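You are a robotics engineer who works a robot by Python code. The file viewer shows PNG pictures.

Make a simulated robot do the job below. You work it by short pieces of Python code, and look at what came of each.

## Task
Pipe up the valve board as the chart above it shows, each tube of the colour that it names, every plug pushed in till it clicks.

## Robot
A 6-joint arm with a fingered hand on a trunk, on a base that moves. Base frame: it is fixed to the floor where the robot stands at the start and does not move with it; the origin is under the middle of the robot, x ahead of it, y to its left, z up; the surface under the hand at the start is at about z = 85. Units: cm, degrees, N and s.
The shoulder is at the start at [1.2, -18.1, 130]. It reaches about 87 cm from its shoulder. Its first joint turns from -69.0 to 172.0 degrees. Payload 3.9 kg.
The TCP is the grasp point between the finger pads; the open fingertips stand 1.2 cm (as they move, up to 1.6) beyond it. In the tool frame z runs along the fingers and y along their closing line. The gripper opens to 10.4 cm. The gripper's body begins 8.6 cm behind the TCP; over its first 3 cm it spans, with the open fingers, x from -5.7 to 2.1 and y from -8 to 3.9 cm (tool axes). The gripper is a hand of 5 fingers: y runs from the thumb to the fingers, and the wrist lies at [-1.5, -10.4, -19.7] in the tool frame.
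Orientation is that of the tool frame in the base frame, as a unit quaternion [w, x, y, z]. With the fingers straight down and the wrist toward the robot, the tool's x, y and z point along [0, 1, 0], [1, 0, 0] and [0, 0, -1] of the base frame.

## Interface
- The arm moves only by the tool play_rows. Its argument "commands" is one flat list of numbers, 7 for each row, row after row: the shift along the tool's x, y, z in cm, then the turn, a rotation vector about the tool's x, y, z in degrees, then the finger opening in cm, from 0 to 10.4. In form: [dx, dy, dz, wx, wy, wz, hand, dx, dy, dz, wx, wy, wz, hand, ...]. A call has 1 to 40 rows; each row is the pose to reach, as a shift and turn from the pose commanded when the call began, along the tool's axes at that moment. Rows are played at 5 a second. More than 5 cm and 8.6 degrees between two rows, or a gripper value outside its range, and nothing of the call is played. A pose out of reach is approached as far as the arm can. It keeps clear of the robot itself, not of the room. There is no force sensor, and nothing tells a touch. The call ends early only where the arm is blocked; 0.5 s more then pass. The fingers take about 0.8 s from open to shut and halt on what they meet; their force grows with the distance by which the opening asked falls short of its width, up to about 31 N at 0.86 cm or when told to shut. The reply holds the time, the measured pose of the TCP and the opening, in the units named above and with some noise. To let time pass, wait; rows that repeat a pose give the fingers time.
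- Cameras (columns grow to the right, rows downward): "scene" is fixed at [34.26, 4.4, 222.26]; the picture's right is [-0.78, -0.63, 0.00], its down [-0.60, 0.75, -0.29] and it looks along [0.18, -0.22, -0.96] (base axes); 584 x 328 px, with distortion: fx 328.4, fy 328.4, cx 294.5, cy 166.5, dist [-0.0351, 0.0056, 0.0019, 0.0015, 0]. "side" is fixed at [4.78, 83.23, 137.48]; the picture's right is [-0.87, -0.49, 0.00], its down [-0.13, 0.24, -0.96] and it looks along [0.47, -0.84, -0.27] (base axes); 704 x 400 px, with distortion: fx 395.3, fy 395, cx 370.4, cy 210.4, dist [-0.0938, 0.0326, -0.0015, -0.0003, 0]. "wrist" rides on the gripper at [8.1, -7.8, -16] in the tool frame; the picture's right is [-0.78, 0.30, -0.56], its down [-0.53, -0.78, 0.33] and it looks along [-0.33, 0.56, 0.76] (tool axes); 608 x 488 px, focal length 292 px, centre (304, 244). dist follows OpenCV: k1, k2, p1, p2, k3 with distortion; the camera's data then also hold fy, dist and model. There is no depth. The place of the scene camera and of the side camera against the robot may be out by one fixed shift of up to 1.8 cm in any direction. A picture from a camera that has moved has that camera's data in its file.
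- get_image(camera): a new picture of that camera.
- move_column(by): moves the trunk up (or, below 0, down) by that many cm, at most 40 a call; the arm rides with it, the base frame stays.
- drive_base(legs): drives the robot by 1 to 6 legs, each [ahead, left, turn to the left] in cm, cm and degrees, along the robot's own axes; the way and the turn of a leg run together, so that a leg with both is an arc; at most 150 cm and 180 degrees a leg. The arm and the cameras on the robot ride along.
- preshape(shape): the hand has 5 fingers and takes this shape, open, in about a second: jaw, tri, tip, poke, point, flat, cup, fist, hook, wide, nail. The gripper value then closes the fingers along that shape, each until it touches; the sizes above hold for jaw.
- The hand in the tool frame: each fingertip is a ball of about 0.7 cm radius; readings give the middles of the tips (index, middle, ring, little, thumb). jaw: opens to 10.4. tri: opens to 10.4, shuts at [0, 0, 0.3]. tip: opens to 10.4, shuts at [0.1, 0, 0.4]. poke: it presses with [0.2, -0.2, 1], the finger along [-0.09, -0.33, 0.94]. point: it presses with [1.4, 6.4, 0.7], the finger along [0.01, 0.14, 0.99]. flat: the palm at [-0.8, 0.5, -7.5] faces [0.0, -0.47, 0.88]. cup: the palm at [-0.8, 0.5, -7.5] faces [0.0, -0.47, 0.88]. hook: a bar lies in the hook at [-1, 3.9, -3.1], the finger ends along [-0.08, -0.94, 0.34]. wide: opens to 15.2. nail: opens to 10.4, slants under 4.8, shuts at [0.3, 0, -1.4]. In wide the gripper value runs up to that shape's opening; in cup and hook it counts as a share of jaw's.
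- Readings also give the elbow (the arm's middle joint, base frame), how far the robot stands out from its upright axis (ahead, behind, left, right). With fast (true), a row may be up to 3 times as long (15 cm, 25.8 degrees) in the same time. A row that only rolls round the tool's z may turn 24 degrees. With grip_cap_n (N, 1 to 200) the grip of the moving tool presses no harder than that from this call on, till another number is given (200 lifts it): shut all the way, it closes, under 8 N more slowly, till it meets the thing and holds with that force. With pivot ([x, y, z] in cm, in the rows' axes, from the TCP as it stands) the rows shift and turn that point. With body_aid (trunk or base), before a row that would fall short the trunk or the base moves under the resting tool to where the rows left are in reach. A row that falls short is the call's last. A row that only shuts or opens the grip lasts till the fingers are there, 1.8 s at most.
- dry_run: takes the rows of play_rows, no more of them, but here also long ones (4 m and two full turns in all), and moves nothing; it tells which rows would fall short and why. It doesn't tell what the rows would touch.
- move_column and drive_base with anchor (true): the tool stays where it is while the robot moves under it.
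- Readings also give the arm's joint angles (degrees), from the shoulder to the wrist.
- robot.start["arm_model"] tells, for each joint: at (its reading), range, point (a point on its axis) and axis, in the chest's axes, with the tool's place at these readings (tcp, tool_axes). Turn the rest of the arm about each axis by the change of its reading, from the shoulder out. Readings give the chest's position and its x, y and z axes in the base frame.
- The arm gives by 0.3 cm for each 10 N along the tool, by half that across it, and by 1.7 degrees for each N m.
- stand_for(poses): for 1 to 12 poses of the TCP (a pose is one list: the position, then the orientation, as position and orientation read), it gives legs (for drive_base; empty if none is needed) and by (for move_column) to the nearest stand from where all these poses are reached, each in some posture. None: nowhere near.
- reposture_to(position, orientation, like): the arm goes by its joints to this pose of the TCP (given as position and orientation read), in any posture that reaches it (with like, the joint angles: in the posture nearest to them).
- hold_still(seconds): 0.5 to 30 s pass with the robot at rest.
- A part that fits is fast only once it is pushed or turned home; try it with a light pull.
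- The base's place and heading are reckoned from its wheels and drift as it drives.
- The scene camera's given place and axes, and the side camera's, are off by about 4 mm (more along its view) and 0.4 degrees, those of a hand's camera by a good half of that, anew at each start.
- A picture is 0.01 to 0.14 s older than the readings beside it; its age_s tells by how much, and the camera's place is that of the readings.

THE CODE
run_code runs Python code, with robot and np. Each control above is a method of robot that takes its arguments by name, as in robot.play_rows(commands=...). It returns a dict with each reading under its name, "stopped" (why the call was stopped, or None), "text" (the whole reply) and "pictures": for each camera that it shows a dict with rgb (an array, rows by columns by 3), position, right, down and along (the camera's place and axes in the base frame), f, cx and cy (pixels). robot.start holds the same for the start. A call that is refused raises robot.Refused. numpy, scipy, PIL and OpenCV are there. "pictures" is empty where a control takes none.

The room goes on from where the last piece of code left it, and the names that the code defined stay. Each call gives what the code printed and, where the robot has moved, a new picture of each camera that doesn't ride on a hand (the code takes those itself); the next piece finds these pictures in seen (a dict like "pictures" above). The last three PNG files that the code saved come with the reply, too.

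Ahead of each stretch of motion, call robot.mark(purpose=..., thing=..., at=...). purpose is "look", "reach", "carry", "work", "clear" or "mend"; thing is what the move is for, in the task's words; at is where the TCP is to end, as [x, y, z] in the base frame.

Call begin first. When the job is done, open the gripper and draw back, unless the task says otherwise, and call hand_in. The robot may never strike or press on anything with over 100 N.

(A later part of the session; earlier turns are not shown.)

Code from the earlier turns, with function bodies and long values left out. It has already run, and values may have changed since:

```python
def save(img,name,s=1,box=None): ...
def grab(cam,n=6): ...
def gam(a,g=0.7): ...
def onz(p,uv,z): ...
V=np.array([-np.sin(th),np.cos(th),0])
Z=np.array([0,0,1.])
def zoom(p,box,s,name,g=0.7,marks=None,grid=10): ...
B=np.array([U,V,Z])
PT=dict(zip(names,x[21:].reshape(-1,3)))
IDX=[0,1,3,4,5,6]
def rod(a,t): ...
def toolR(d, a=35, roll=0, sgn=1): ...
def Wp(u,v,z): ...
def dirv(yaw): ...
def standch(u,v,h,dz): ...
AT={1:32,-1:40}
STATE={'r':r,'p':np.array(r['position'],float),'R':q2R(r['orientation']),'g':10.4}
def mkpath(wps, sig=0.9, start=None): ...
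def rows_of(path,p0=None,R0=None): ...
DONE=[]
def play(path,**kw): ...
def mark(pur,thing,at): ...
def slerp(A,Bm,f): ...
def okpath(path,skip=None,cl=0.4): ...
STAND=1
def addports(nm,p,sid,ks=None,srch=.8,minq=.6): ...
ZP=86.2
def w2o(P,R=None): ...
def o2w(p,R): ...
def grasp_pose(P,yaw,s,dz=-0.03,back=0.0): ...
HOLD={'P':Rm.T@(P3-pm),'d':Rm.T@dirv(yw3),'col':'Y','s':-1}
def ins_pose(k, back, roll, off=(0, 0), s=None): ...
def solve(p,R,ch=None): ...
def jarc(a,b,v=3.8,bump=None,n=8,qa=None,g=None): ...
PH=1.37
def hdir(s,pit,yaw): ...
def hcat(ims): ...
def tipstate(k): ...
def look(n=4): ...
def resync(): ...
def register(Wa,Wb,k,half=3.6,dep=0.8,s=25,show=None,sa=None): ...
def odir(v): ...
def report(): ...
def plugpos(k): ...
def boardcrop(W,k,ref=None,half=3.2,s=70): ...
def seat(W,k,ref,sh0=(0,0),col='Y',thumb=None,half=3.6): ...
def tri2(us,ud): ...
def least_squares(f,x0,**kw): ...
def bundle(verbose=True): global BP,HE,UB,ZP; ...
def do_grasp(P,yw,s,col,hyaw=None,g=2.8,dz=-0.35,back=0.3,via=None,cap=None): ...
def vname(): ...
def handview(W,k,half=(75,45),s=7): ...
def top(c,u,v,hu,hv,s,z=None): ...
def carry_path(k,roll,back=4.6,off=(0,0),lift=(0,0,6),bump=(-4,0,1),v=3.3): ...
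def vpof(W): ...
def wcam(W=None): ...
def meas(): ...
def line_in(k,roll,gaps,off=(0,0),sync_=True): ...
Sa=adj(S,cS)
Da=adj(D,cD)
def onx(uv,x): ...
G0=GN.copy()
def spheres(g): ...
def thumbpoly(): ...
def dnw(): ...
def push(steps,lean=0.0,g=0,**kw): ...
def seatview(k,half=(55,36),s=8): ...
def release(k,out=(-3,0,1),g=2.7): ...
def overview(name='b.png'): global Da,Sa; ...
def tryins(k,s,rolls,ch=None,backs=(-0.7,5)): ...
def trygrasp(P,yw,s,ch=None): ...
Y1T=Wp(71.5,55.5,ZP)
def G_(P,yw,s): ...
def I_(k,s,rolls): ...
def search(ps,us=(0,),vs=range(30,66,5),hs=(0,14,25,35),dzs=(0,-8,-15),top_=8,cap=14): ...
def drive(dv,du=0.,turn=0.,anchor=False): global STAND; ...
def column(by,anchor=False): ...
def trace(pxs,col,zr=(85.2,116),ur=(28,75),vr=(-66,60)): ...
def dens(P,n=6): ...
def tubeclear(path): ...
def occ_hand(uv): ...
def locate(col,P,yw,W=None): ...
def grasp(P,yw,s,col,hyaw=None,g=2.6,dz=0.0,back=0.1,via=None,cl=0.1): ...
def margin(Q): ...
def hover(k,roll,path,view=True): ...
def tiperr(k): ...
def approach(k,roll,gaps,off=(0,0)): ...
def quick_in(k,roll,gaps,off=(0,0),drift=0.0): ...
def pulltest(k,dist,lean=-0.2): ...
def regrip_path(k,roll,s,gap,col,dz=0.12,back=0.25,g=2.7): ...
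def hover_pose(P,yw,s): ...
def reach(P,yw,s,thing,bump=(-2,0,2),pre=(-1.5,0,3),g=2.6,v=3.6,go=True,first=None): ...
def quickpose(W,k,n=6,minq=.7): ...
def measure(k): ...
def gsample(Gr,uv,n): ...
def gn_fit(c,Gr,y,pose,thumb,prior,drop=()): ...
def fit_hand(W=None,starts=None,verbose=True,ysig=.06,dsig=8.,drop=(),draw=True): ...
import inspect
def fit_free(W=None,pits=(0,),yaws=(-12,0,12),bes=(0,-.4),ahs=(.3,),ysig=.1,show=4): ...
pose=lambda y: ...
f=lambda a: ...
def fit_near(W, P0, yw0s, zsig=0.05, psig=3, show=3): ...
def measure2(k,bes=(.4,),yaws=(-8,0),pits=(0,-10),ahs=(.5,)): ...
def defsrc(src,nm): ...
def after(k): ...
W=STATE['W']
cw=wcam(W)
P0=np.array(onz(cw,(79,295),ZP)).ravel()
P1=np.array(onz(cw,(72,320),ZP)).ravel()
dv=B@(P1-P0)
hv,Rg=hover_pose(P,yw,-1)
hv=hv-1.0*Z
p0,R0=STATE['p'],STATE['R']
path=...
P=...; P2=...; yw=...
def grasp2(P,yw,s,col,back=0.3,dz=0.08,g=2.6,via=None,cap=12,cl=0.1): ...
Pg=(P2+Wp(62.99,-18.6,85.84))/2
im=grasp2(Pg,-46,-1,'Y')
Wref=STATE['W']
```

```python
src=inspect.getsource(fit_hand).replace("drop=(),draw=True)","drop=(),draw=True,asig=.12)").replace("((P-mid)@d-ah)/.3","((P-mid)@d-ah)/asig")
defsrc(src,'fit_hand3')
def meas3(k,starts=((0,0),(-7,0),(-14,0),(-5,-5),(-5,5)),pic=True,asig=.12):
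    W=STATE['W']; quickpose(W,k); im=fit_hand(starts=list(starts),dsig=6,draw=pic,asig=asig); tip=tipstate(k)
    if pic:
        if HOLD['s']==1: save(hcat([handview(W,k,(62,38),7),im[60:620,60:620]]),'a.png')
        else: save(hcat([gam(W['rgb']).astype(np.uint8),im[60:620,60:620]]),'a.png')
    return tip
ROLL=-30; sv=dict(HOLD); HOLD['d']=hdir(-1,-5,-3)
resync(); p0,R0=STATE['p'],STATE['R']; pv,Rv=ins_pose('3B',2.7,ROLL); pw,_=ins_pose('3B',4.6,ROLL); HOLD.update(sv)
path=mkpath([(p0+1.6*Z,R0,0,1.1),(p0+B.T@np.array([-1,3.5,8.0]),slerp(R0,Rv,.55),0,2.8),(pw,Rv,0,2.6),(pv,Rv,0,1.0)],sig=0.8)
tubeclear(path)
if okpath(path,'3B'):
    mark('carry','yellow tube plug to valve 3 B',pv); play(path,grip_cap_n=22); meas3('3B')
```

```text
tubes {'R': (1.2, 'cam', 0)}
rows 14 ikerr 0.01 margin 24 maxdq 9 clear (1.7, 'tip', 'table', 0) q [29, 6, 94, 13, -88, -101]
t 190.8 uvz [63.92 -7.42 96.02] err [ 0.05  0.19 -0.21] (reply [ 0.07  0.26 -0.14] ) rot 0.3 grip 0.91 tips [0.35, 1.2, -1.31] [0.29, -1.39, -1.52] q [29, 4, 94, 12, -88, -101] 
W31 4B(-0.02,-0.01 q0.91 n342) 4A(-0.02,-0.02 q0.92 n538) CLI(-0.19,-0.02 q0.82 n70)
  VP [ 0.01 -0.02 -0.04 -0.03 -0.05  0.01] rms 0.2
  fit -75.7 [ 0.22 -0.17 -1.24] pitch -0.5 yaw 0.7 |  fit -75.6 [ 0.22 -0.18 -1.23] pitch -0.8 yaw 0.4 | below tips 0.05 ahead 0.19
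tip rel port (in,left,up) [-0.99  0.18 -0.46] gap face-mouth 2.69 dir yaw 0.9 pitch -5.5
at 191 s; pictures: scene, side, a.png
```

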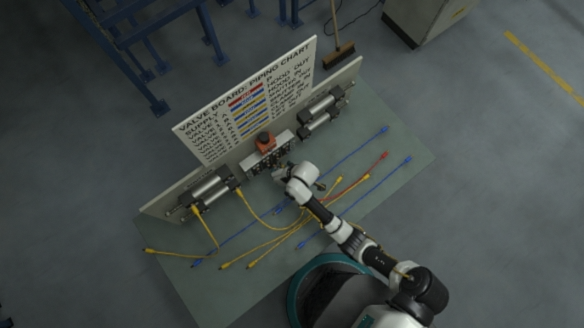

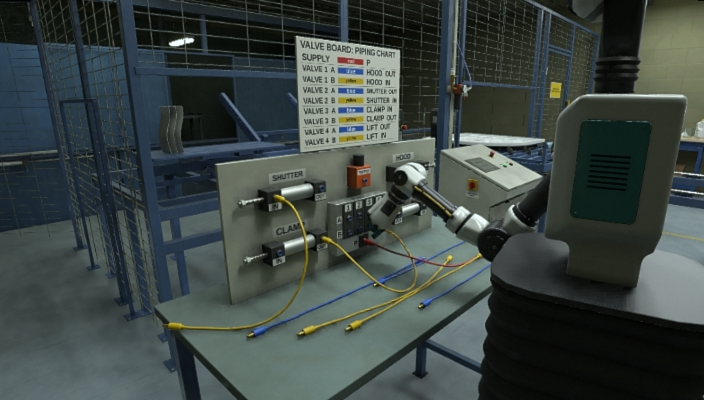

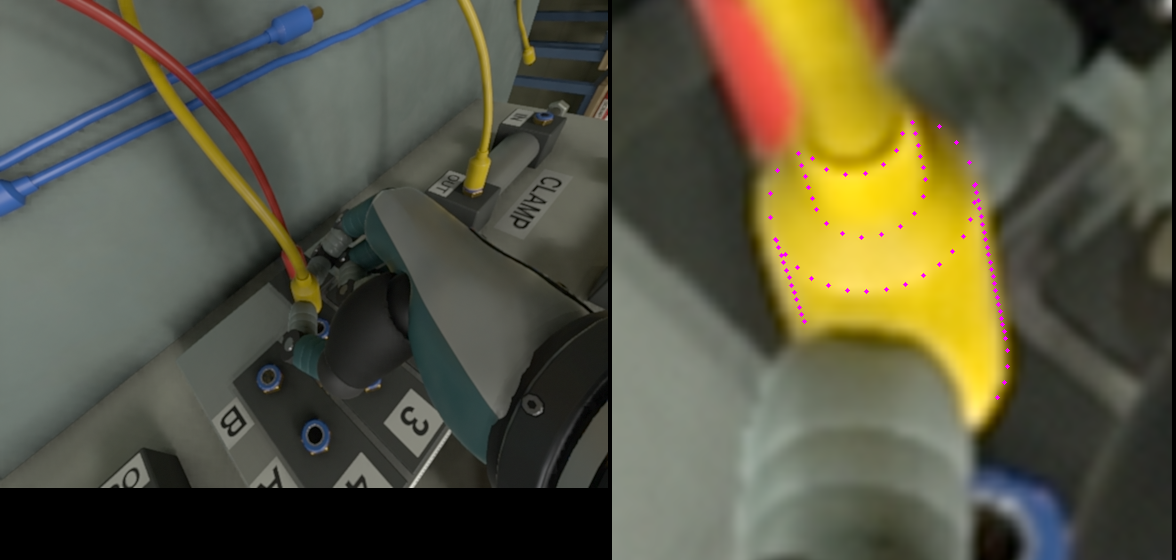

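```python
mark('work','yellow plug into valve 3 B',ins_pose('3B',0,ROLL)[0])
if approach('3B',ROLL,[2.35,2.05]): meas3('3B',starts=((0,0),(-3,0),(0,4),(0,-4)))
```

```text
rows 3 ikerr 0.00 margin 25 maxdq 3 clear (2.5, 'itip', 'P', 0) q [26, 5, 95, 10, -82, -101]
t 191.9 uvz [64.73 -7.66 96.39] err [ 0.16 -0.1   0.08] (reply [ 0.2  -0.    0.06] ) rot 0.3 grip 0.91 tips [0.35, 1.2, -1.31] [0.29, -1.39, -1.52] q [27, 4, 95, 9, -82, -102] 
W32 4B(-0.09,0.09 q0.94 n348) 4A(-0.09,0.09 q0.94 n519) CLI(-0.21,0.10 q0.84 n77)
  VP [-0.   -0.09  0.05 -0.06 -0.02  0.01] rms 0.3
  fit -78.5 [ 0.21 -0.17 -1.22] pitch -1.2 yaw 0.8 |  fit -78.4 [ 0.2  -0.18 -1.22] pitch -1.3 yaw 0.3 | below tips 0.05 ahead 0.22
tip rel port (in,left,up) [-0.18  0.01  0.01] gap face-mouth 1.88 dir yaw 0.3 pitch 0.5
at 192 s; pictures: scene, side, a.png
```

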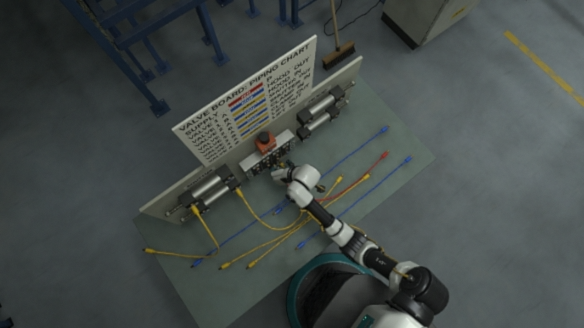

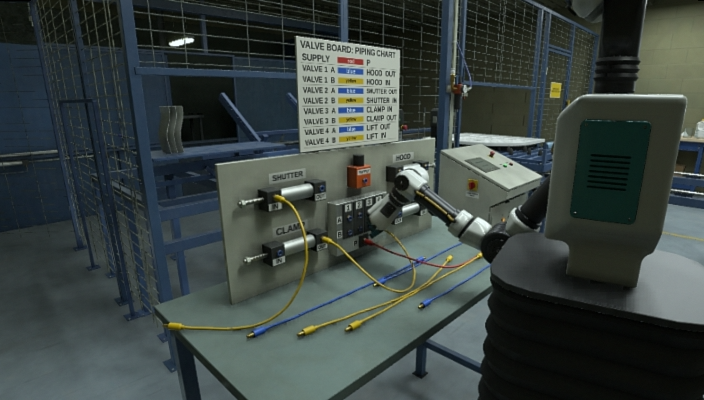

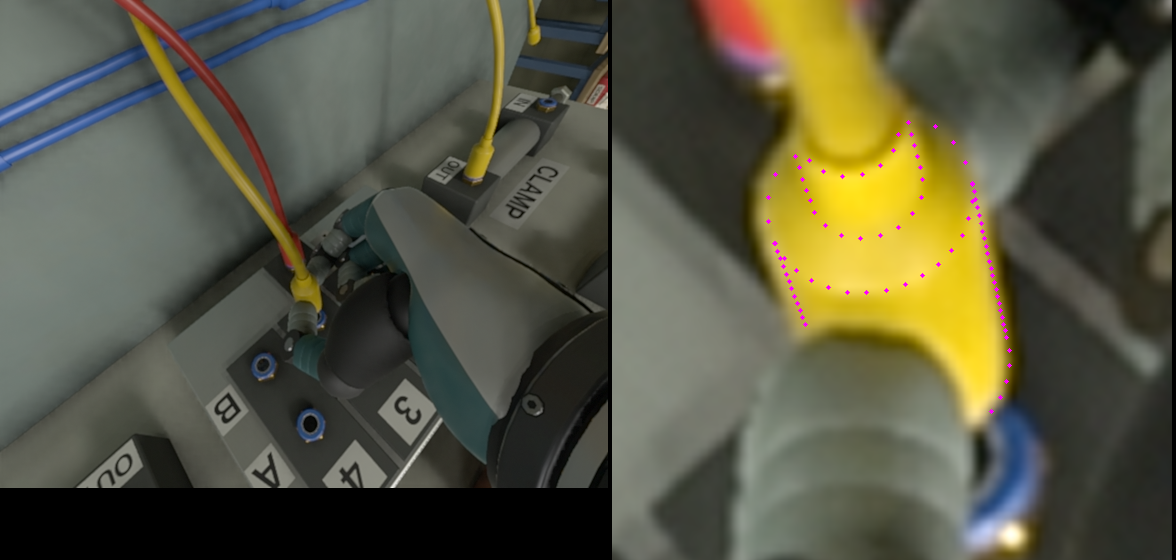

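```python
print(STATE['r']['chest axes'][2])
push([0.3,0.55,0.8]); meas3('3B',starts=((0,0),(-4,0),(4,0),(0,4),(0,-4)),asig=.3); print(STATE['r']['chest axes'][2])
```

```text
[0.0101, -0.0024, 0.9999]
t 192.7 uvz [65.48 -7.55 96.34] err [0.1  0.02 0.03] (reply [ 0.12  0.06 -0.04] ) rot 0.3 grip 0.87 tips [0.23, 1.11, -1.33] [0.29, -1.39, -1.52] q [28, 4, 93, 9, -82, -102] 
W33 4B(0.02,0.12 q0.92 n375) 4A(0.01,0.12 q0.91 n566) CLI(-0.08,0.14 q0.86 n76)
  VP [-0.08 -0.06  0.03 -0.04  0.02  0.01] rms 0.3
  fit -78.2 [ 0.24 -0.2  -1.31] pitch -4.1 yaw 1.1 |  fit -78.2 [ 0.24 -0.2  -1.3 ] pitch -4.3 yaw 1.0 | below tips 0.07 ahead 0.09
tip rel port (in,left,up) [0.46 0.11 0.1 ] gap face-mouth 1.24 dir yaw 2.0 pitch 2.7
[0.0098, -0.0023, 0.9999]
at 193 s; pictures: scene, side, a.png
```

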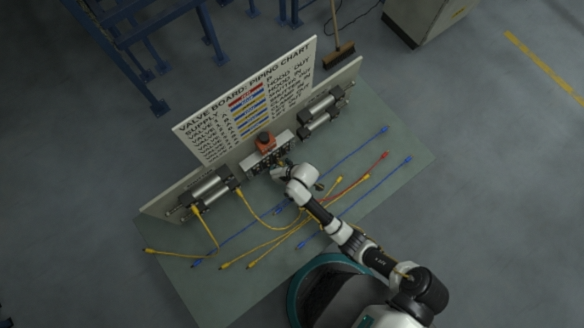

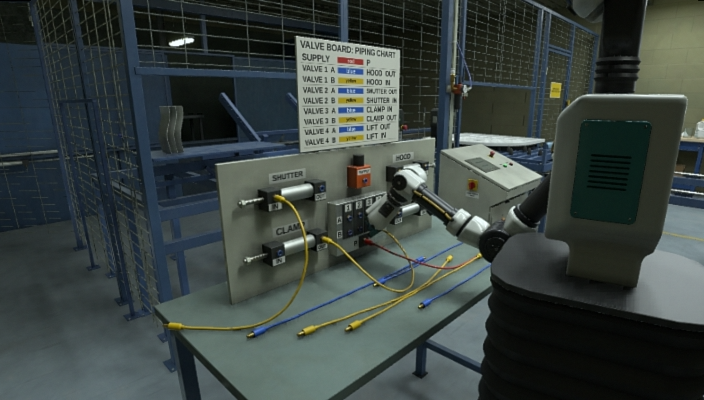

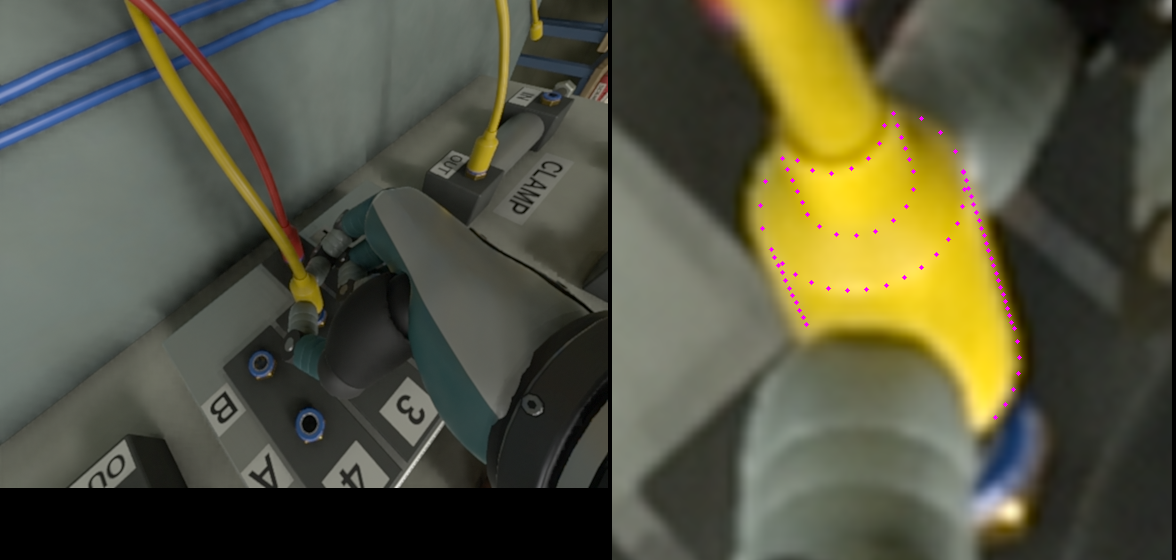

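```python
push([0.4,0.8,1.2,1.65,2.1,2.5,2.85],lean=0.15,grip_cap_n=31); print(STATE['r']['chest axes'][2]); meas3('3B',starts=((0,0),(3,0),(0,4),(0,-4)),asig=.5)
```

```text
t 194.4 uvz [66.9  -7.49 96.43] err [-1.34  0.17  0.24] (reply [-1.48  0.17  0.25] ) rot 1.3 grip 0.83 tips [0.36, 1.13, -1.21] [0.39, -1.37, -1.5] q [31, 4, 88, 11, -79, -103] 
[0.0039, -0.0006, 1.0]
W34 4B(0.01,0.06 q0.88 n419) 4A(0.01,0.04 q0.94 n645) CLI(-0.12,0.06 q0.87 n73)
  VP [-0.02 -0.05 -0.04 -0.    0.03 -0.  ] rms 0.2
  fit -79.9 [ 0.32 -0.19 -1.33] pitch -0.8 yaw 1.2 |  fit -79.6 [ 0.31 -0.19 -1.32] pitch -0.9 yaw 1.1 | below tips -0.02 ahead 0.06
tip rel port (in,left,up) [1.76 0.12 0.1 ] gap face-mouth -0.06 dir yaw 1.6 pitch 0.6
at 194 s; pictures: scene, side, a.png
```

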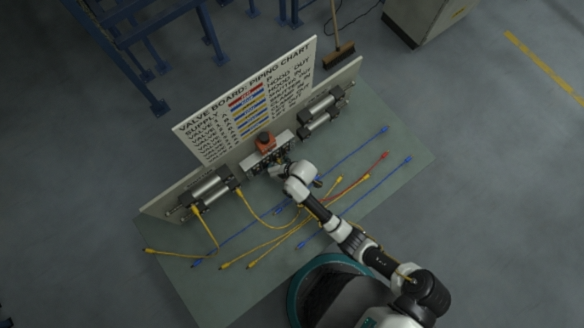

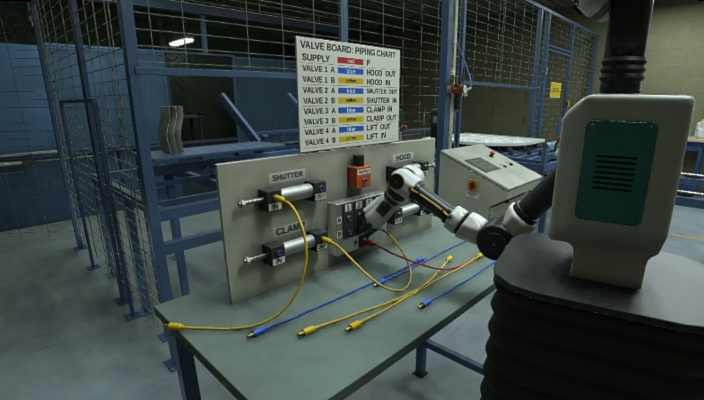

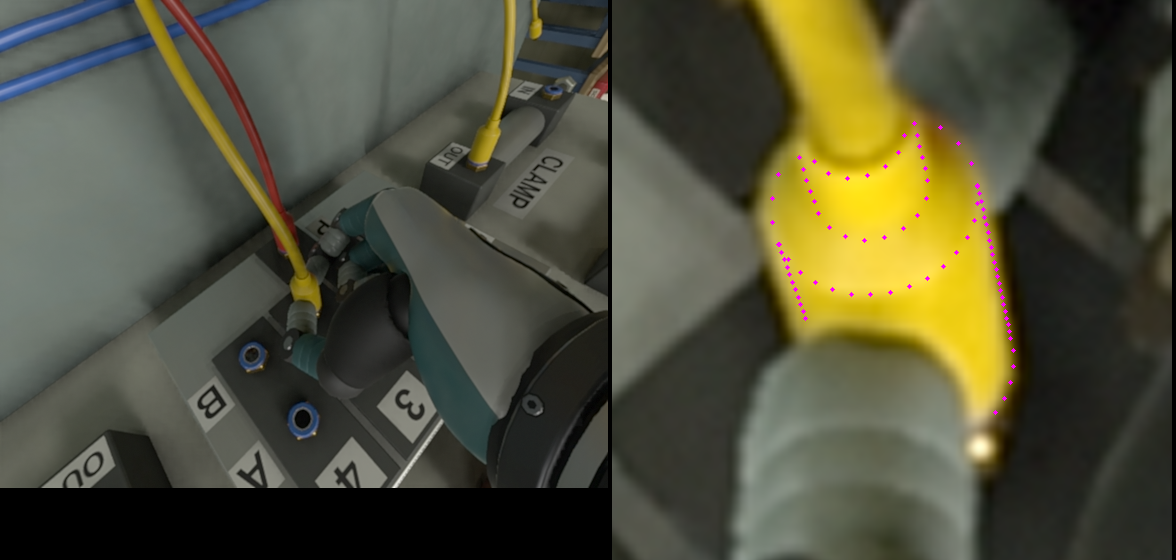

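```python
pulltest('3B',2.05,-0.15); meas3('3B',starts=((0,0),(3,0),(0,4),(0,-4)),asig=.5)
```

```text
t 195.5 uvz [66.7  -7.48 96.39] err [0.52 0.09 0.07] (reply [0.42 0.06 0.1 ] ) rot 0.6 grip 0.63 tips [0.28, 1.07, -1.25] [0.35, -1.29, -1.4] q [29, 4, 91, 10, -80, -102] 
pull: held back by 0.52 0.42, hand moved -0.12, tilt [0.0107, -0.0026, 0.9999]
W35 4B(0.01,0.08 q0.91 n414) 4A(0.01,0.07 q0.90 n628) CLI(-0.20,0.07 q0.90 n77)
  VP [-0.05 -0.05 -0.03 -0.04 -0.01 -0.01] rms 0.2
  fit -78.7 [ 0.15 -0.16 -1.11] pitch -2.5 yaw 0.8 |  fit -78.0 [ 0.16 -0.17 -1.11] pitch -2.7 yaw 1.0 | below tips 0.04 ahead 0.27
tip rel port (in,left,up) [1.85 0.14 0.08] gap face-mouth -0.15 dir yaw 1.4 pitch 2.1
at 195 s; pictures: scene, side, a.png
```

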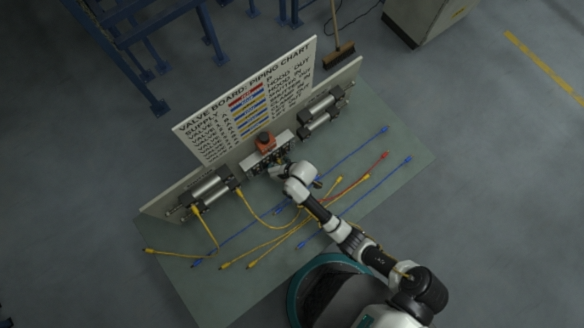

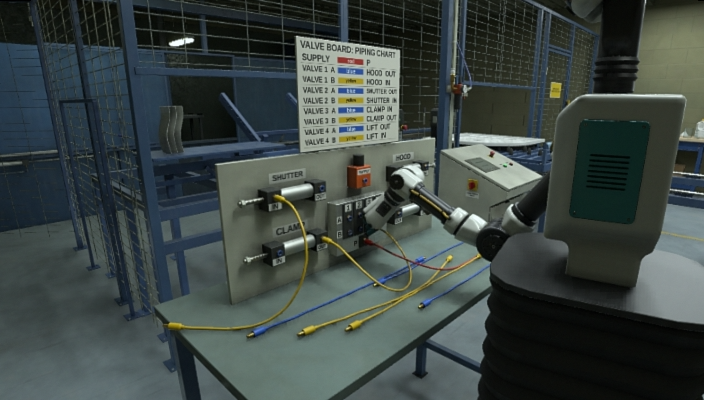

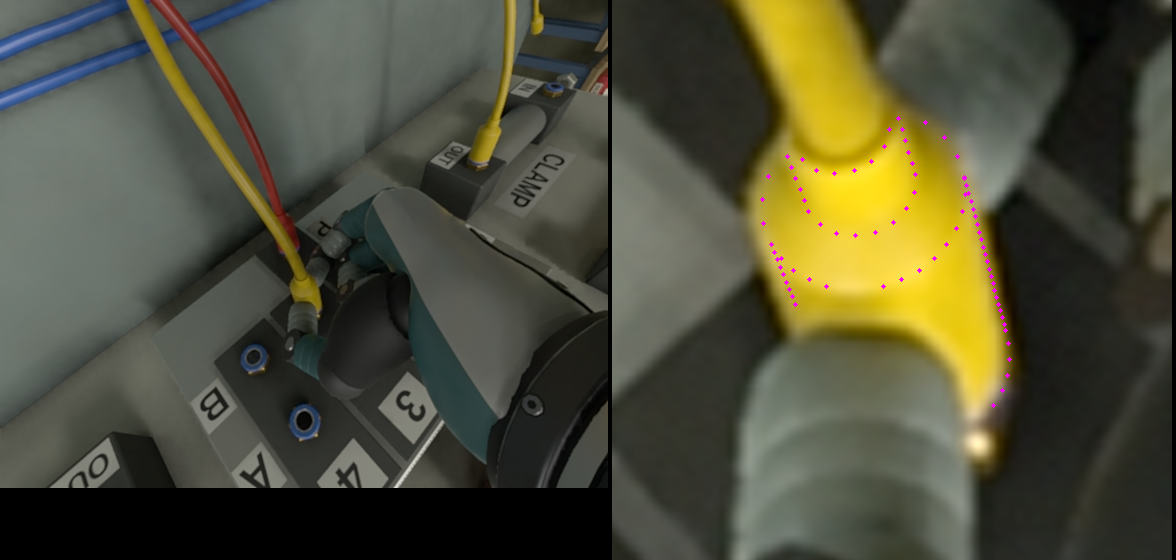

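```python
overview('b.png'); zoom(Da,(230,230,520,350),5,'c.png',grid=20)
for nm,P_,yw_,s_ in (('Y4R',Wp(41.7,-34.3,ZP),-90,-1),('Y3R',Wp(48,-25,ZP),-80,-1),('Y4tail',Wp(42,6,ZP),90,1),('B3L',Wp(36.2,5.6,ZP),90,1),('B3R',Wp(36.6,-53.8,ZP),-90,-1),('Y4L',Wp(42.1,25.5,ZP),90,1)):
    for dv_ in (0,8,16):
        print(nm,dv_,end=''); trygrasp(P_,yw_,s_,standch(0.2,6.8+dv_,14,0))
tryins('LII',-1,(-20,0,20)); tryins('LIO',-1,(-20,0,20)); tryins('4B',1,(25,40)); tryins('4A',1,(25,40))
```

```text
Y4R 0  grasp [ 41.7  -34.3   85.84] -90 -1 33 27 (1.4, 'tip', 'table') [-24, 31, 105, -30, -64, 27]
Y4R 8  grasp [ 41.7  -34.3   85.84] -90 -1 33 -9 (1.4, 'tip', 'table') [-33, 49, 99, -22, -57, 42]
Y4R 16  grasp [ 41.7  -34.3   85.84] -90 -1 23 -9 (1.4, 'tip', 'table') [-41, 62, 89, -19, -46, 58]
Y3R 0  grasp [ 48.   -25.    85.84] -80 -1 16 19 (1.4, 'tip', 'table') [-10, 15, 101, -36, -58, 6]
Y3R 8  grasp [ 48.   -25.    85.84] -80 -1 32 34 (1.4, 'tip', 'table') [-16, 30, 99, -26, -54, 16]
Y3R 16  grasp [ 48.   -25.    85.84] -80 -1 40 24 (1.4, 'tip', 'table') [-22, 45, 92, -20, -46, 27]
Y4tail 0  grasp [42.    6.   85.84] 90 1 -12 -15 (0.7, 'lpip', 'table') [-11, -14, 118, 4, -64, 15]
Y4tail 8  grasp [42.    6.   85.84] 90 1 8 10 (0.7, 'lpip', 'table') [-16, 6, 121, 18, -61, 26]
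Y4tail 16  grasp [42.    6.   85.84] 90 1 23 14 (0.7, 'lpip', 'table') [-24, 30, 121, 30, -48, 38]
B3L 0  grasp [36.2   5.6  85.84] 90 1 -9 -9 (0.7, 'lpip', 'table') [-21, 15, 120, -157, 53, -151]
B3L 8  grasp [36.2   5.6  85.84] 90 1 6 5 (0.7, 'lpip', 'table') [-27, 4, 129, 16, -58, 24]
B3L 16  grasp [36.2   5.6  85.84] 90 1 16 8 (0.7, 'lpip', 'table') [-36, 32, 127, 24, -41, 43]
B3R 0  grasp [ 36.6  -53.8   85.84] -90 -1 -9 -9 (1.4, 'tip', 'table') [-66, 81, 88, -27, -46, 96]
B3R 8  grasp [ 36.6  -53.8   85.84] -90 -1 1 -9 (1.4, 'tip', 'table') [-64, 78, 69, -39, -29, 107]
B3R 16  grasp [ 36.6  -53.8   85.84] -90 -1 0 -9 (1.4, 'tip', 'table') [-38, 72, 41, -115, -4, 165]
Y4L 0  grasp [42.1  25.5  85.84] 90 1 -9 -9 (0.7, 'lpip', 'table') [-3, -23, 101, -26, -53, 9]
Y4L 8  grasp [42.1  25.5  85.84] 90 1 -9 -9 (0.7, 'lpip', 'table') [-6, -23, 107, -13, -58, 8]
Y4L 16  grasp [42.1  25.5  85.84] 90 1 -9 -9 (0.7, 'lpip', 'table') [-9, 7, 110, -160, 57, -156]
  LII -1 -20 [27, 21] (0.8, 'lpip', 'li') [7, 63, 84, 84, -55, -112]
  LII -1 0 [13, 22] (1.1, 'rpip', 'li') [14, 63, 68, 109, -61, -126]
  LII -1 20 [-9, 12] (1.2, 'ttip', 'li') [30, 57, 41, 119, -78, -134]
  LIO -1 -20 [40, 41] (1.0, 'rdip', 'li') [11, 43, 103, 54, -66, -92]
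  LIO -1 0 [36, 32] (1.1, 'rpip', 'li') [7, 53, 96, 84, -51, -97]
  LIO -1 20 [28, 29] (1.1, 'ttip', 'li') [8, 56, 84, 117, -48, -114]
  4B 1 25 [22, 15] (1.2, 'itip', 'valve') [26, 4, 93, -15, -99, 112]
  4B 1 40 [21, 15] (1.0, 'cam', 'ho') [24, 13, 98, 8, -100, 121]
  4A 1 25 [16, 9] (1.2, 'itip', 'valve') [30, 5, 96, -15, -106, 110]
  4A 1 40 [14, 8] (1.2, 'itip', 'valve') [28, 14, 101, 9, -107, 121]
at 195 s; pictures: b.png, c.png
```

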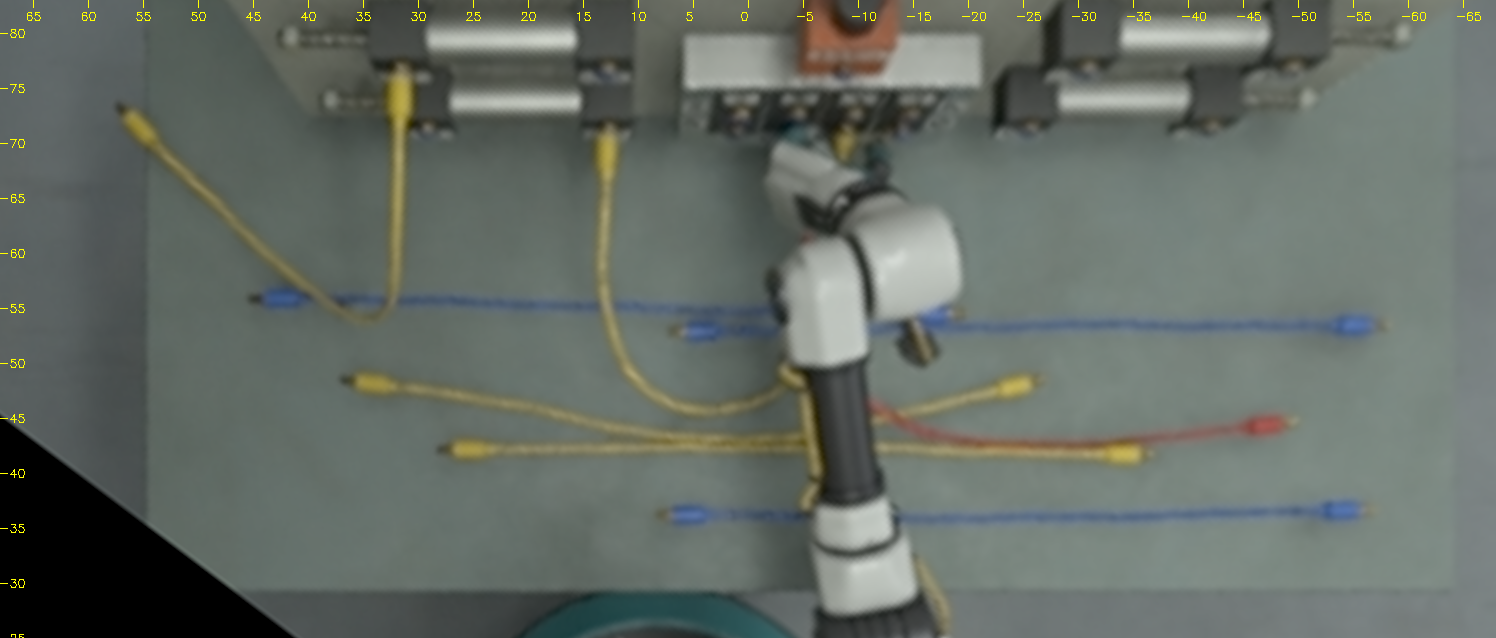

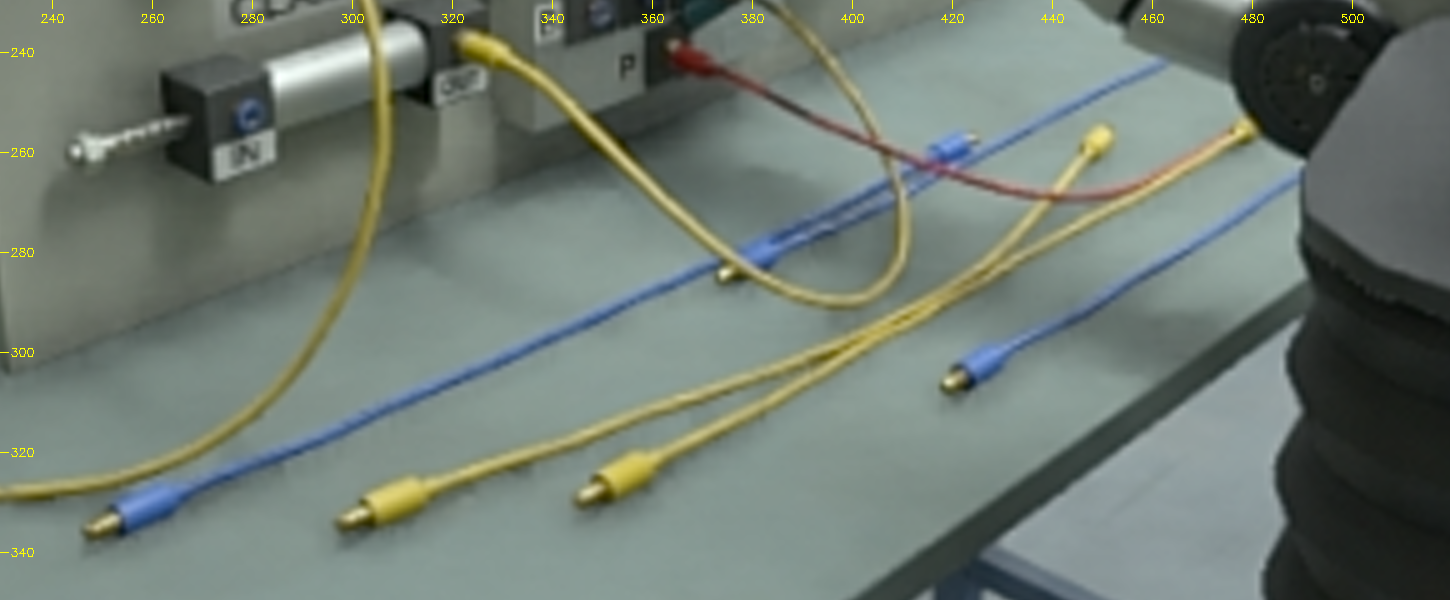

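```python
zoom(Da,(140,300,210,345),14,'a.png',grid=10)
save(top(Sa,66,50,12,14,30),'b.png')
print(B@onz(Da,(174.5,326.5),ZP).ravel())
sv=dict(HOLD)
for v0 in (42,48,54,60):
  for u0,dz in ((0,0),(0,-8),(5,0),(5,-8)):
    ch=standch(u0,v0,14,dz); print(v0,u0,dz,end=''); trygrasp(Y1T,42,1,ch); tryins('SHI',1,(0,25),ch,backs=(-0.7,3))
```

```text
[71.26 55.8  85.84]
42 0 0  grasp [71.5 55.5 85.8] 42 1 -9 -9 (-1.9, 'w6', 'table') [69, -16, 2, -77, -33, 148]
  SHI 1 0 [13, 9] (0.9, 'itip', 'sh') [45, -8, 82, -52, -105, 94]
  SHI 1 25 [3, -9] (0.9, 'itip', 'sh') [46, 0, 92, -21, -115, 106]
42 0 -8  grasp [71.5 55.5 85.8] 42 1 -8 1 (0.7, 'lpip', 'table') [63, -19, 5, -57, -48, 119]
  SHI 1 0 [7, 3] (0.9, 'itip', 'sh') [55, -8, 81, -54, -111, 88]
  SHI 1 25 [-9, -9] (0.9, 'itip', 'sh') [57, 0, 89, -24, -115, 102]
42 5 0  grasp [71.5 55.5 85.8] 42 1 -1 -9 (0.7, 'lpip', 'table') [47, -20, 18, -64, -47, 121]
  SHI 1 0 [9, 7] (0.9, 'itip', 'sh') [39, -12, 94, -57, -108, 89]
  SHI 1 25 [-9, -9] (0.9, 'itip', 'sh') [41, -2, 104, -26, -115, 102]
42 5 -8  grasp [71.5 55.5 85.8] 42 1 -9 -9 (0.7, 'lpip', 'table') [43, -23, 42, -55, -60, 101]
  SHI 1 0 [2, 0] (0.9, 'itip', 'sh') [50, -11, 93, -59, -115, 81]
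  SHI 1 25 [-9, -9] (0.9, 'itip', 'sh') [53, -2, 101, -29, -115, 97]
48 0 0  grasp [71.5 55.5 85.8] 42 1 -9 6 (0.7, 'lpip', 'table') [60, -13, 2, -66, -37, 130]
  SHI 1 0 [12, 8] (0.9, 'itip', 'sh') [43, 0, 87, -44, -106, 92]
  SHI 1 25 [2, -9] (0.9, 'itip', 'sh') [44, 10, 95, -11, -115, 106]
48 0 -8  grasp [71.5 55.5 85.8] 42 1 6 5 (0.7, 'lpip', 'table') [48, -16, 36, -47, -55, 98]
  SHI 1 0 [6, 2] (0.9, 'itip', 'sh') [53, 1, 85, -46, -112, 85]
  SHI 1 25 [-9, -9] (0.9, 'itip', 'sh') [56, 10, 92, -14, -115, 101]
48 5 0  grasp [71.5 55.5 85.8] 42 1 5 3 (0.7, 'lpip', 'table') [37, -17, 40, -55, -50, 105]
  SHI 1 0 [7, 4] (0.9, 'itip', 'sh') [37, -2, 99, -48, -110, 87]
  SHI 1 25 [-9, -9] (0.9, 'itip', 'sh') [39, 10, 108, -12, -115, 105]
48 5 -8  grasp [71.5 55.5 85.8] 42 1 2 0 (0.7, 'lpip', 'table') [37, -20, 56, -49, -61, 91]
  SHI 1 0 [1, -9] (0.9, 'itip', 'sh') [48, -1, 97, -51, -115, 79]
  SHI 1 25 [-9, -9] (0.9, 'itip', 'sh') [52, 9, 105, -17, -115, 99]
54 0 0  grasp [71.5 55.5 85.8] 42 1 4 11 (0.7, 'lpip', 'table') [45, -10, 28, -48, -43, 104]
  SHI 1 0 [12, 8] (0.9, 'itip', 'sh') [41, 10, 89, -35, -107, 91]
  SHI 1 25 [3, -9] (0.9, 'itip', 'sh') [42, 21, 96, 0, -115, 108]
54 0 -8  grasp [71.5 55.5 85.8] 42 1 11 10 (0.7, 'lpip', 'table') [42, -12, 49, -40, -58, 89]
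  SHI 1 0 [7, 1] (0.9, 'itip', 'sh') [52, 10, 88, -38, -113, 84]
  SHI 1 25 [-9, -9] (0.9, 'itip', 'sh') [54, 20, 93, -3, -115, 103]
54 5 0  grasp [71.5 55.5 85.8] 42 1 10 8 (0.7, 'lpip', 'table') [32, -13, 52, -46, -51, 95]
  SHI 1 0 [6, 2] (0.9, 'itip', 'sh') [35, 9, 102, -37, -113, 88]
  SHI 1 25 [-9, -9] (0.9, 'itip', 'sh') [35, 24, 110, 5, -115, 112]
54 5 -8  grasp [71.5 55.5 85.8] 42 1 7 6 (0.7, 'lpip', 'table') [32, -15, 66, -42, -63, 83]
  SHI 1 0 [0, -9] (0.9, 'itip', 'sh') [47, 10, 101, -40, -115, 79]
  SHI 1 25 [-9, -9] (0.9, 'itip', 'sh') [49, 23, 108, 1, -115, 105]
60 0 0  grasp [71.5 55.5 85.8] 42 1 12 16 (0.7, 'lpip', 'table') [39, -5, 40, -39, -45, 93]
  SHI 1 0 [14, 8] (0.9, 'itip', 'sh') [39, 19, 91, -25, -106, 92]
  SHI 1 25 [5, 0] (0.9, 'itip', 'sh') [40, 32, 95, 12, -114, 110]
60 0 -8  grasp [71.5 55.5 85.8] 42 1 16 16 (0.7, 'lpip', 'table') [39, -6, 58, -32, -59, 82]
  SHI 1 0 [8, 2] (0.9, 'itip', 'sh') [50, 19, 89, -28, -113, 84]
  SHI 1 25 [-9, -9] (0.9, 'itip', 'sh') [52, 30, 92, 8, -115, 104]
60 5 0  grasp [71.5 55.5 85.8] 42 1 13 13 (0.7, 'lpip', 'table') [28, -8, 60, -37, -52, 87]
  SHI 1 0 [6, 1] (0.9, 'itip', 'sh') [32, 22, 104, -23, -113, 92]
  SHI 1 25 [-9, -9] (0.9, 'itip', 'sh') [30, 40, 110, 23, -115, 120]
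60 5 -8  grasp [71.5 55.5 85.8] 42 1 13 13 (0.7, 'lpip', 'table') [29, -9, 73, -34, -65, 78]
  SHI 1 0 [0, -9] (0.9, 'itip', 'sh') [44, 21, 102, -27, -115, 83]
  SHI 1 25 [-9, -9] (0.9, 'itip', 'sh') [44, 38, 108, 20, -115, 114]
at 195 s; pictures: a.png, b.png
```

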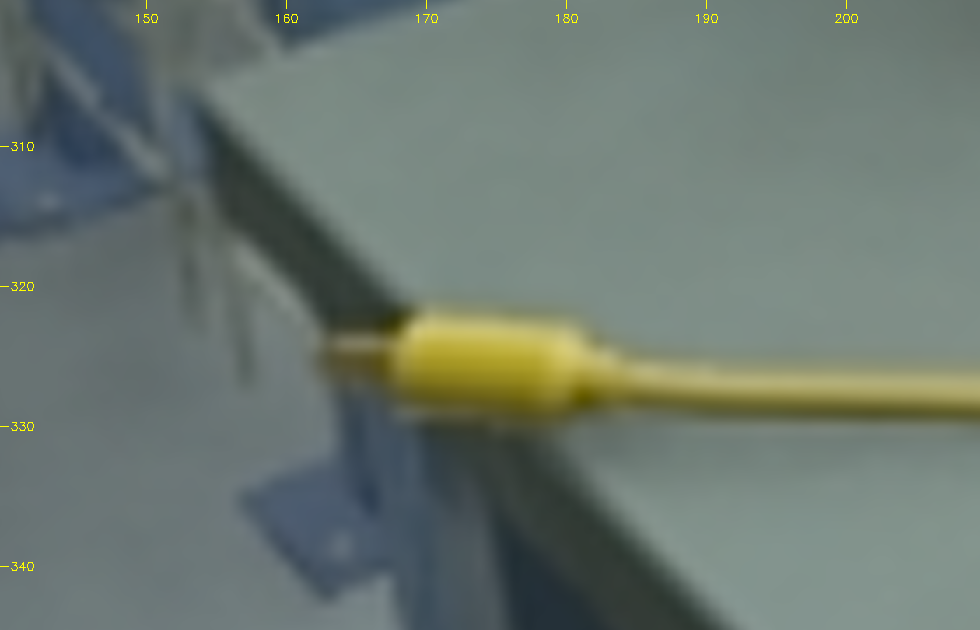

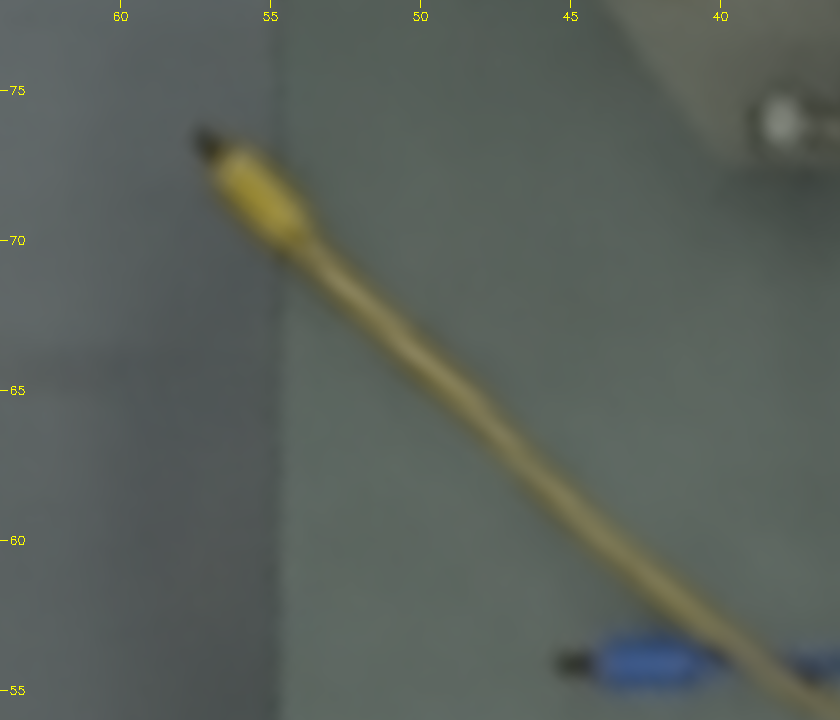

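```python
o=search([I_('SHI',1,(-20,0,15)),G_(Y1T,42,1)],us=(0,3),vs=(46,52,58,64),hs=(0,14,25),dzs=(0,5),top_=8,cap=18)
print('2B'); o=search([I_('2B',1,(-25,)),G_(Wp(42.1,25.5,ZP),90,1),I_('4B',1,(25,40))],us=(0,),vs=(22,28,34,40,46),hs=(0,14,25),dzs=(0,),top_=8,cap=18)
for v0 in (30,38): tryins('2B',1,(-35,-25,-15),standch(0,v0,14,0))
```

```text
(np.float64(33.4), (3, 64, 14, 0), [15, 19])
(np.float64(33.4), (0, 64, 14, 0), [19, 15])
(np.float64(32.5), (3, 64, 14, 5), [20, 14])
(np.float64(29.0), (3, 58, 14, 0), [16, 13])
(np.float64(28.1), (0, 58, 14, 0), [18, 10])
(np.float64(27.5), (0, 64, 25, 5), [11, 16])
(np.float64(27.1), (3, 58, 14, 5), [20, 9])
(np.float64(25.3), (3, 58, 25, 5), [7, 19])
2B
(np.float64(49.0), (0, 40, 14, 0), [21, 14, 16])
(np.float64(43.6), (0, 34, 14, 0), [22, 7, 25])
(np.float64(27.4), (0, 22, 14, 0), [19, -9, 27])
(np.float64(27.3), (0, 22, 25, 0), [23, -9, 20])
(np.float64(26.9), (0, 46, 14, 0), [18, 18, -9])
(np.float64(25.6), (0, 28, 14, 0), [22, -11, 28])
(np.float64(23.7), (0, 40, 25, 0), [28, 14, -9])
(np.float64(19.7), (0, 34, 25, 0), [26, 10, -9])
  2B 1 -35 [19, 25] (1.0, 'cam', 'sh') [20, 10, 70, -67, -79, 110]
  2B 1 -25 [23, 27] (-0.5, 'cam', 'sh') [20, 11, 76, -56, -81, 107]
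  2B 1 -15 [26, 29] (-0.5, 'cam', 'sh') [21, 13, 81, -44, -85, 105]
  2B 1 -35 [19, 30] (1.0, 'cam', 'sh') [18, 20, 70, -58, -75, 111]
  2B 1 -25 [22, 33] (-0.5, 'cam', 'sh') [18, 21, 76, -45, -78, 108]
  2B 1 -15 [25, 33] (-0.5, 'cam', 'sh') [18, 24, 80, -33, -81, 106]
at 195 s; pictures: none, as the robot has not moved
```

```python
DV=56.0
rel=release('3B',out=(-3,-1,2))
Rs=toolR(UB,AT[1],0,1); ps=PT['SHI']-(PH+0.0)*UB-Rs@G0
pre=w2o(ps+B.T@np.array([-6.0,-DV,6.5]),Rs)
a=(rel[-1][0],rel[-1][1],2.7)
path=rel[:2]+mkpath([(rel[0][0]-2.6*dnw()-0.5*odir(UB),rel[0][1],2.7,1.5),a+(2.5,)]+jarc(a,(pre[0],pre[1],2.7),3.8,bump=B.T@np.array([-3,0,2.]),n=12),sig=0.8,start=rel[1])
ok=okpath(path,'3B'); print(np.array([B@p for p,R,g in path[::4]]))
if ok:
    play(path,grip_cap_n=10); W=STATE['W']; D3=grab('side',4)
    zoom(D3,(320,190,420,260),10,'c.png',grid=10); save(gam(W['rgb']),'a.png',1.5)
```

```text
rows 36 ikerr 0.50 margin 0 maxdq 7 clear (0.5, 'lpip', '2A', 0) q [43, 24, 99, -22, -115, 85]
dry: would fall short: row 32, 33, 34, 35, 36 (row 32: joint 5 at its end (1 is at the shoulder); short by 0.5 cm and 141.0 degrees; another posture of the arm reaches the last pose; with body_aid the robot looks for a place from which the rows are in reach)
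fingertips at the last pose, as now bent (base
[[ 66.64  -7.57  96.32]
 [ 66.04  -6.8   97.92]
 [ 61.74  -9.52 101.64]
 [ 59.21 -13.37 104.06]
 [ 57.43 -16.3  106.63]
 [ 56.82 -18.73 109.17]
 [ 57.33 -21.18 111.68]
 [ 58.54 -24.02 114.27]
 [ 59.58 -27.39 116.94]]
at 195 s; pictures: scene, side
```

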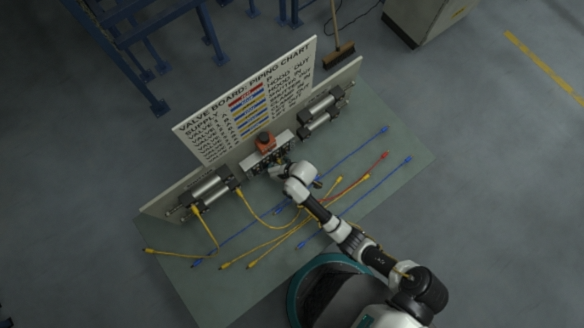

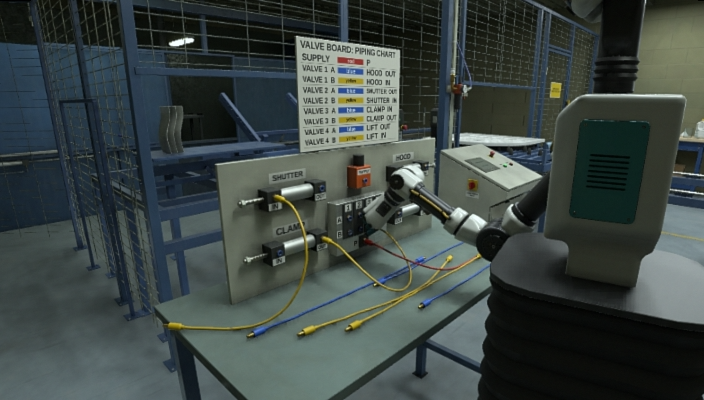

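```python
for roll in (0,-15,-30):
    Rs=toolR(UB,AT[1],roll,1); ps=PT['SHI']-PH*UB-Rs@G0; dn=rod(UB,np.radians(roll))@(-Z); o=[]
    for off in ((0.7,0),(-2.5,3.0),(-4,4.5)):
        p,R=w2o(ps+off[0]*UB-off[1]*dn-DV*V,Rs); q,m=solve(p,R); o.append(int(m))
    print(roll,o,np.round(q[IDX]),B@p)
```

```text
0 [14, 7, 3] [  43.   23.   94.  -22. -111.   88.] [ 61.72 -28.56 115.74]
-15 [22, 15, 13] [  40.   16.   92.  -42. -102.   81.] [ 61.73 -27.75 115.65]
-30 [30, 25, 23] [ 36.  11.  89. -58. -92.  80.] [ 61.73 -27.   115.35]
at 195 s; pictures: none, as the robot has not moved
```

```python
ROLL=-20; Rs=toolR(UB,AT[1],ROLL,1); ps=PT['SHI']-PH*UB-Rs@G0; dn=rod(UB,np.radians(ROLL))@(-Z)
pre=w2o(ps-4.2*UB-4.6*dn-DV*V,Rs)
path=rel[:2]+mkpath([(rel[0][0]-2.6*dnw()-0.5*odir(UB),rel[0][1],2.7,1.5),a+(2.5,)]+jarc(a,(pre[0],pre[1],2.7),3.8,bump=B.T@np.array([-2,0,2.]),n=12),sig=0.8,start=rel[1])
ok=okpath(path,'3B'); print(DONE)
if ok and play(path,grip_cap_n=10):
    W3B=STATE['W']; D3=grab('side',4); zoom(D3,(320,190,420,260),10,'c.png',grid=10)
    mark('reach','plug in SHUTTER IN',pre[0]+DV*V); drive(DV,-0.2)
    W=look(4); addports(vname(),W,STAND,srch=1.3); bundle(); resync(); save(hcat([gam(W3B['rgb']).astype(np.uint8),gam(W['rgb']).astype(np.uint8)]),'a.png',1.3)
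```

```text
rows 35 ikerr 0.01 margin 15 maxdq 7 clear (0.5, 'lpip', '2A', 0) q [39, 14, 91, -48, -99, 80]
dry: would fall short: row 33, 34, 35 (row 33: joint 5 at its end (1 is at the shoulder); short by 0.5 cm and 152.0 degrees; another posture of the arm reaches the last pose; with body_aid the robot looks for a place from which the rows are in reach)
fingertips at the last pose, as now bent (base frame):
['SHI', 'CLO', 'P', '3B']
at 195 s; pictures: scene, side
```

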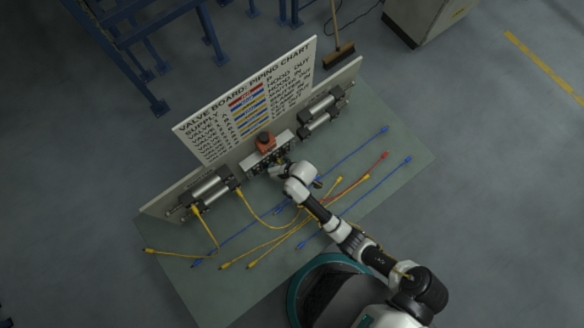

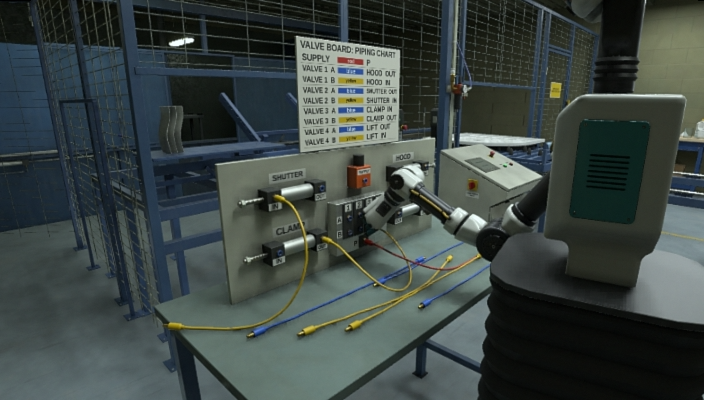

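```python
_rows_old=rows_of
def rows_of(seg):
    a=np.array(_rows_old(seg),float).reshape(-1,7); prev=np.zeros(3)
    for r in a:
        w=r[3:6].copy(); n=np.linalg.norm(w)
        if n>90:
            alt=w*(n-360)/n
            if np.linalg.norm(alt-prev)<np.linalg.norm(w-prev): r[3:6]=alt
        prev=r[3:6].copy()
    return [float(round(x,3)) for x in a.ravel()]
ok=okpath(path,'3B')
if ok and play(path,grip_cap_n=10):
    W3B=STATE['W']; D3=grab('side',4); zoom(D3,(320,190,420,260),10,'c.png',grid=10)
    mark('reach','plug in SHUTTER IN',pre[0]+DV*V); drive(DV,-0.2)
    W=look(4); addports(vname(),W,STAND,srch=1.3); bundle(); resync(); save(hcat([gam(W3B['rgb']).astype(np.uint8),gam(W['rgb']).astype(np.uint8)]),'a.png',1.3)
```

```text
rows 35 ikerr 0.01 margin 15 maxdq 7 clear (0.5, 'lpip', '2A', 0) q [39, 14, 91, -48, -99, 80]
t 203.3 uvz [ 61.59 -27.46 115.68] err [ 0.06 -0.    0.02] (reply [0.02 0.04 0.04] ) rot 0.4 grip 2.76 tips [0.24, 2.04, -1.37] [0.21, -2.18, -1.53] q [39, 13, 91, -49, -99, 79] 
drove [ 0.58 62.37  0.  ] -1.3 tcp [ 62.    28.07 115.77] 
W36 
rms 0.39 HE [-0.15  0.03  0.22 -0.03 -0.14 -0.11] sd [0.04 0.03 0.05 0.06 0.04 0.05] board [  0.24  67.38  -4.55   4.6  101.51  97.01  92.3  112.21  17.53  32.52  97.63 112.65   0.05] SO [0.0, 0.0, 0.0] ZP 85.86 lastVP [-0.04 -0.03 -0.02 -0.02 -0.   -0.01] viewrms [0.3, 0.3, 0.3, 0.2]
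at 207 s; pictures: scene, side, c.png, a.png
```

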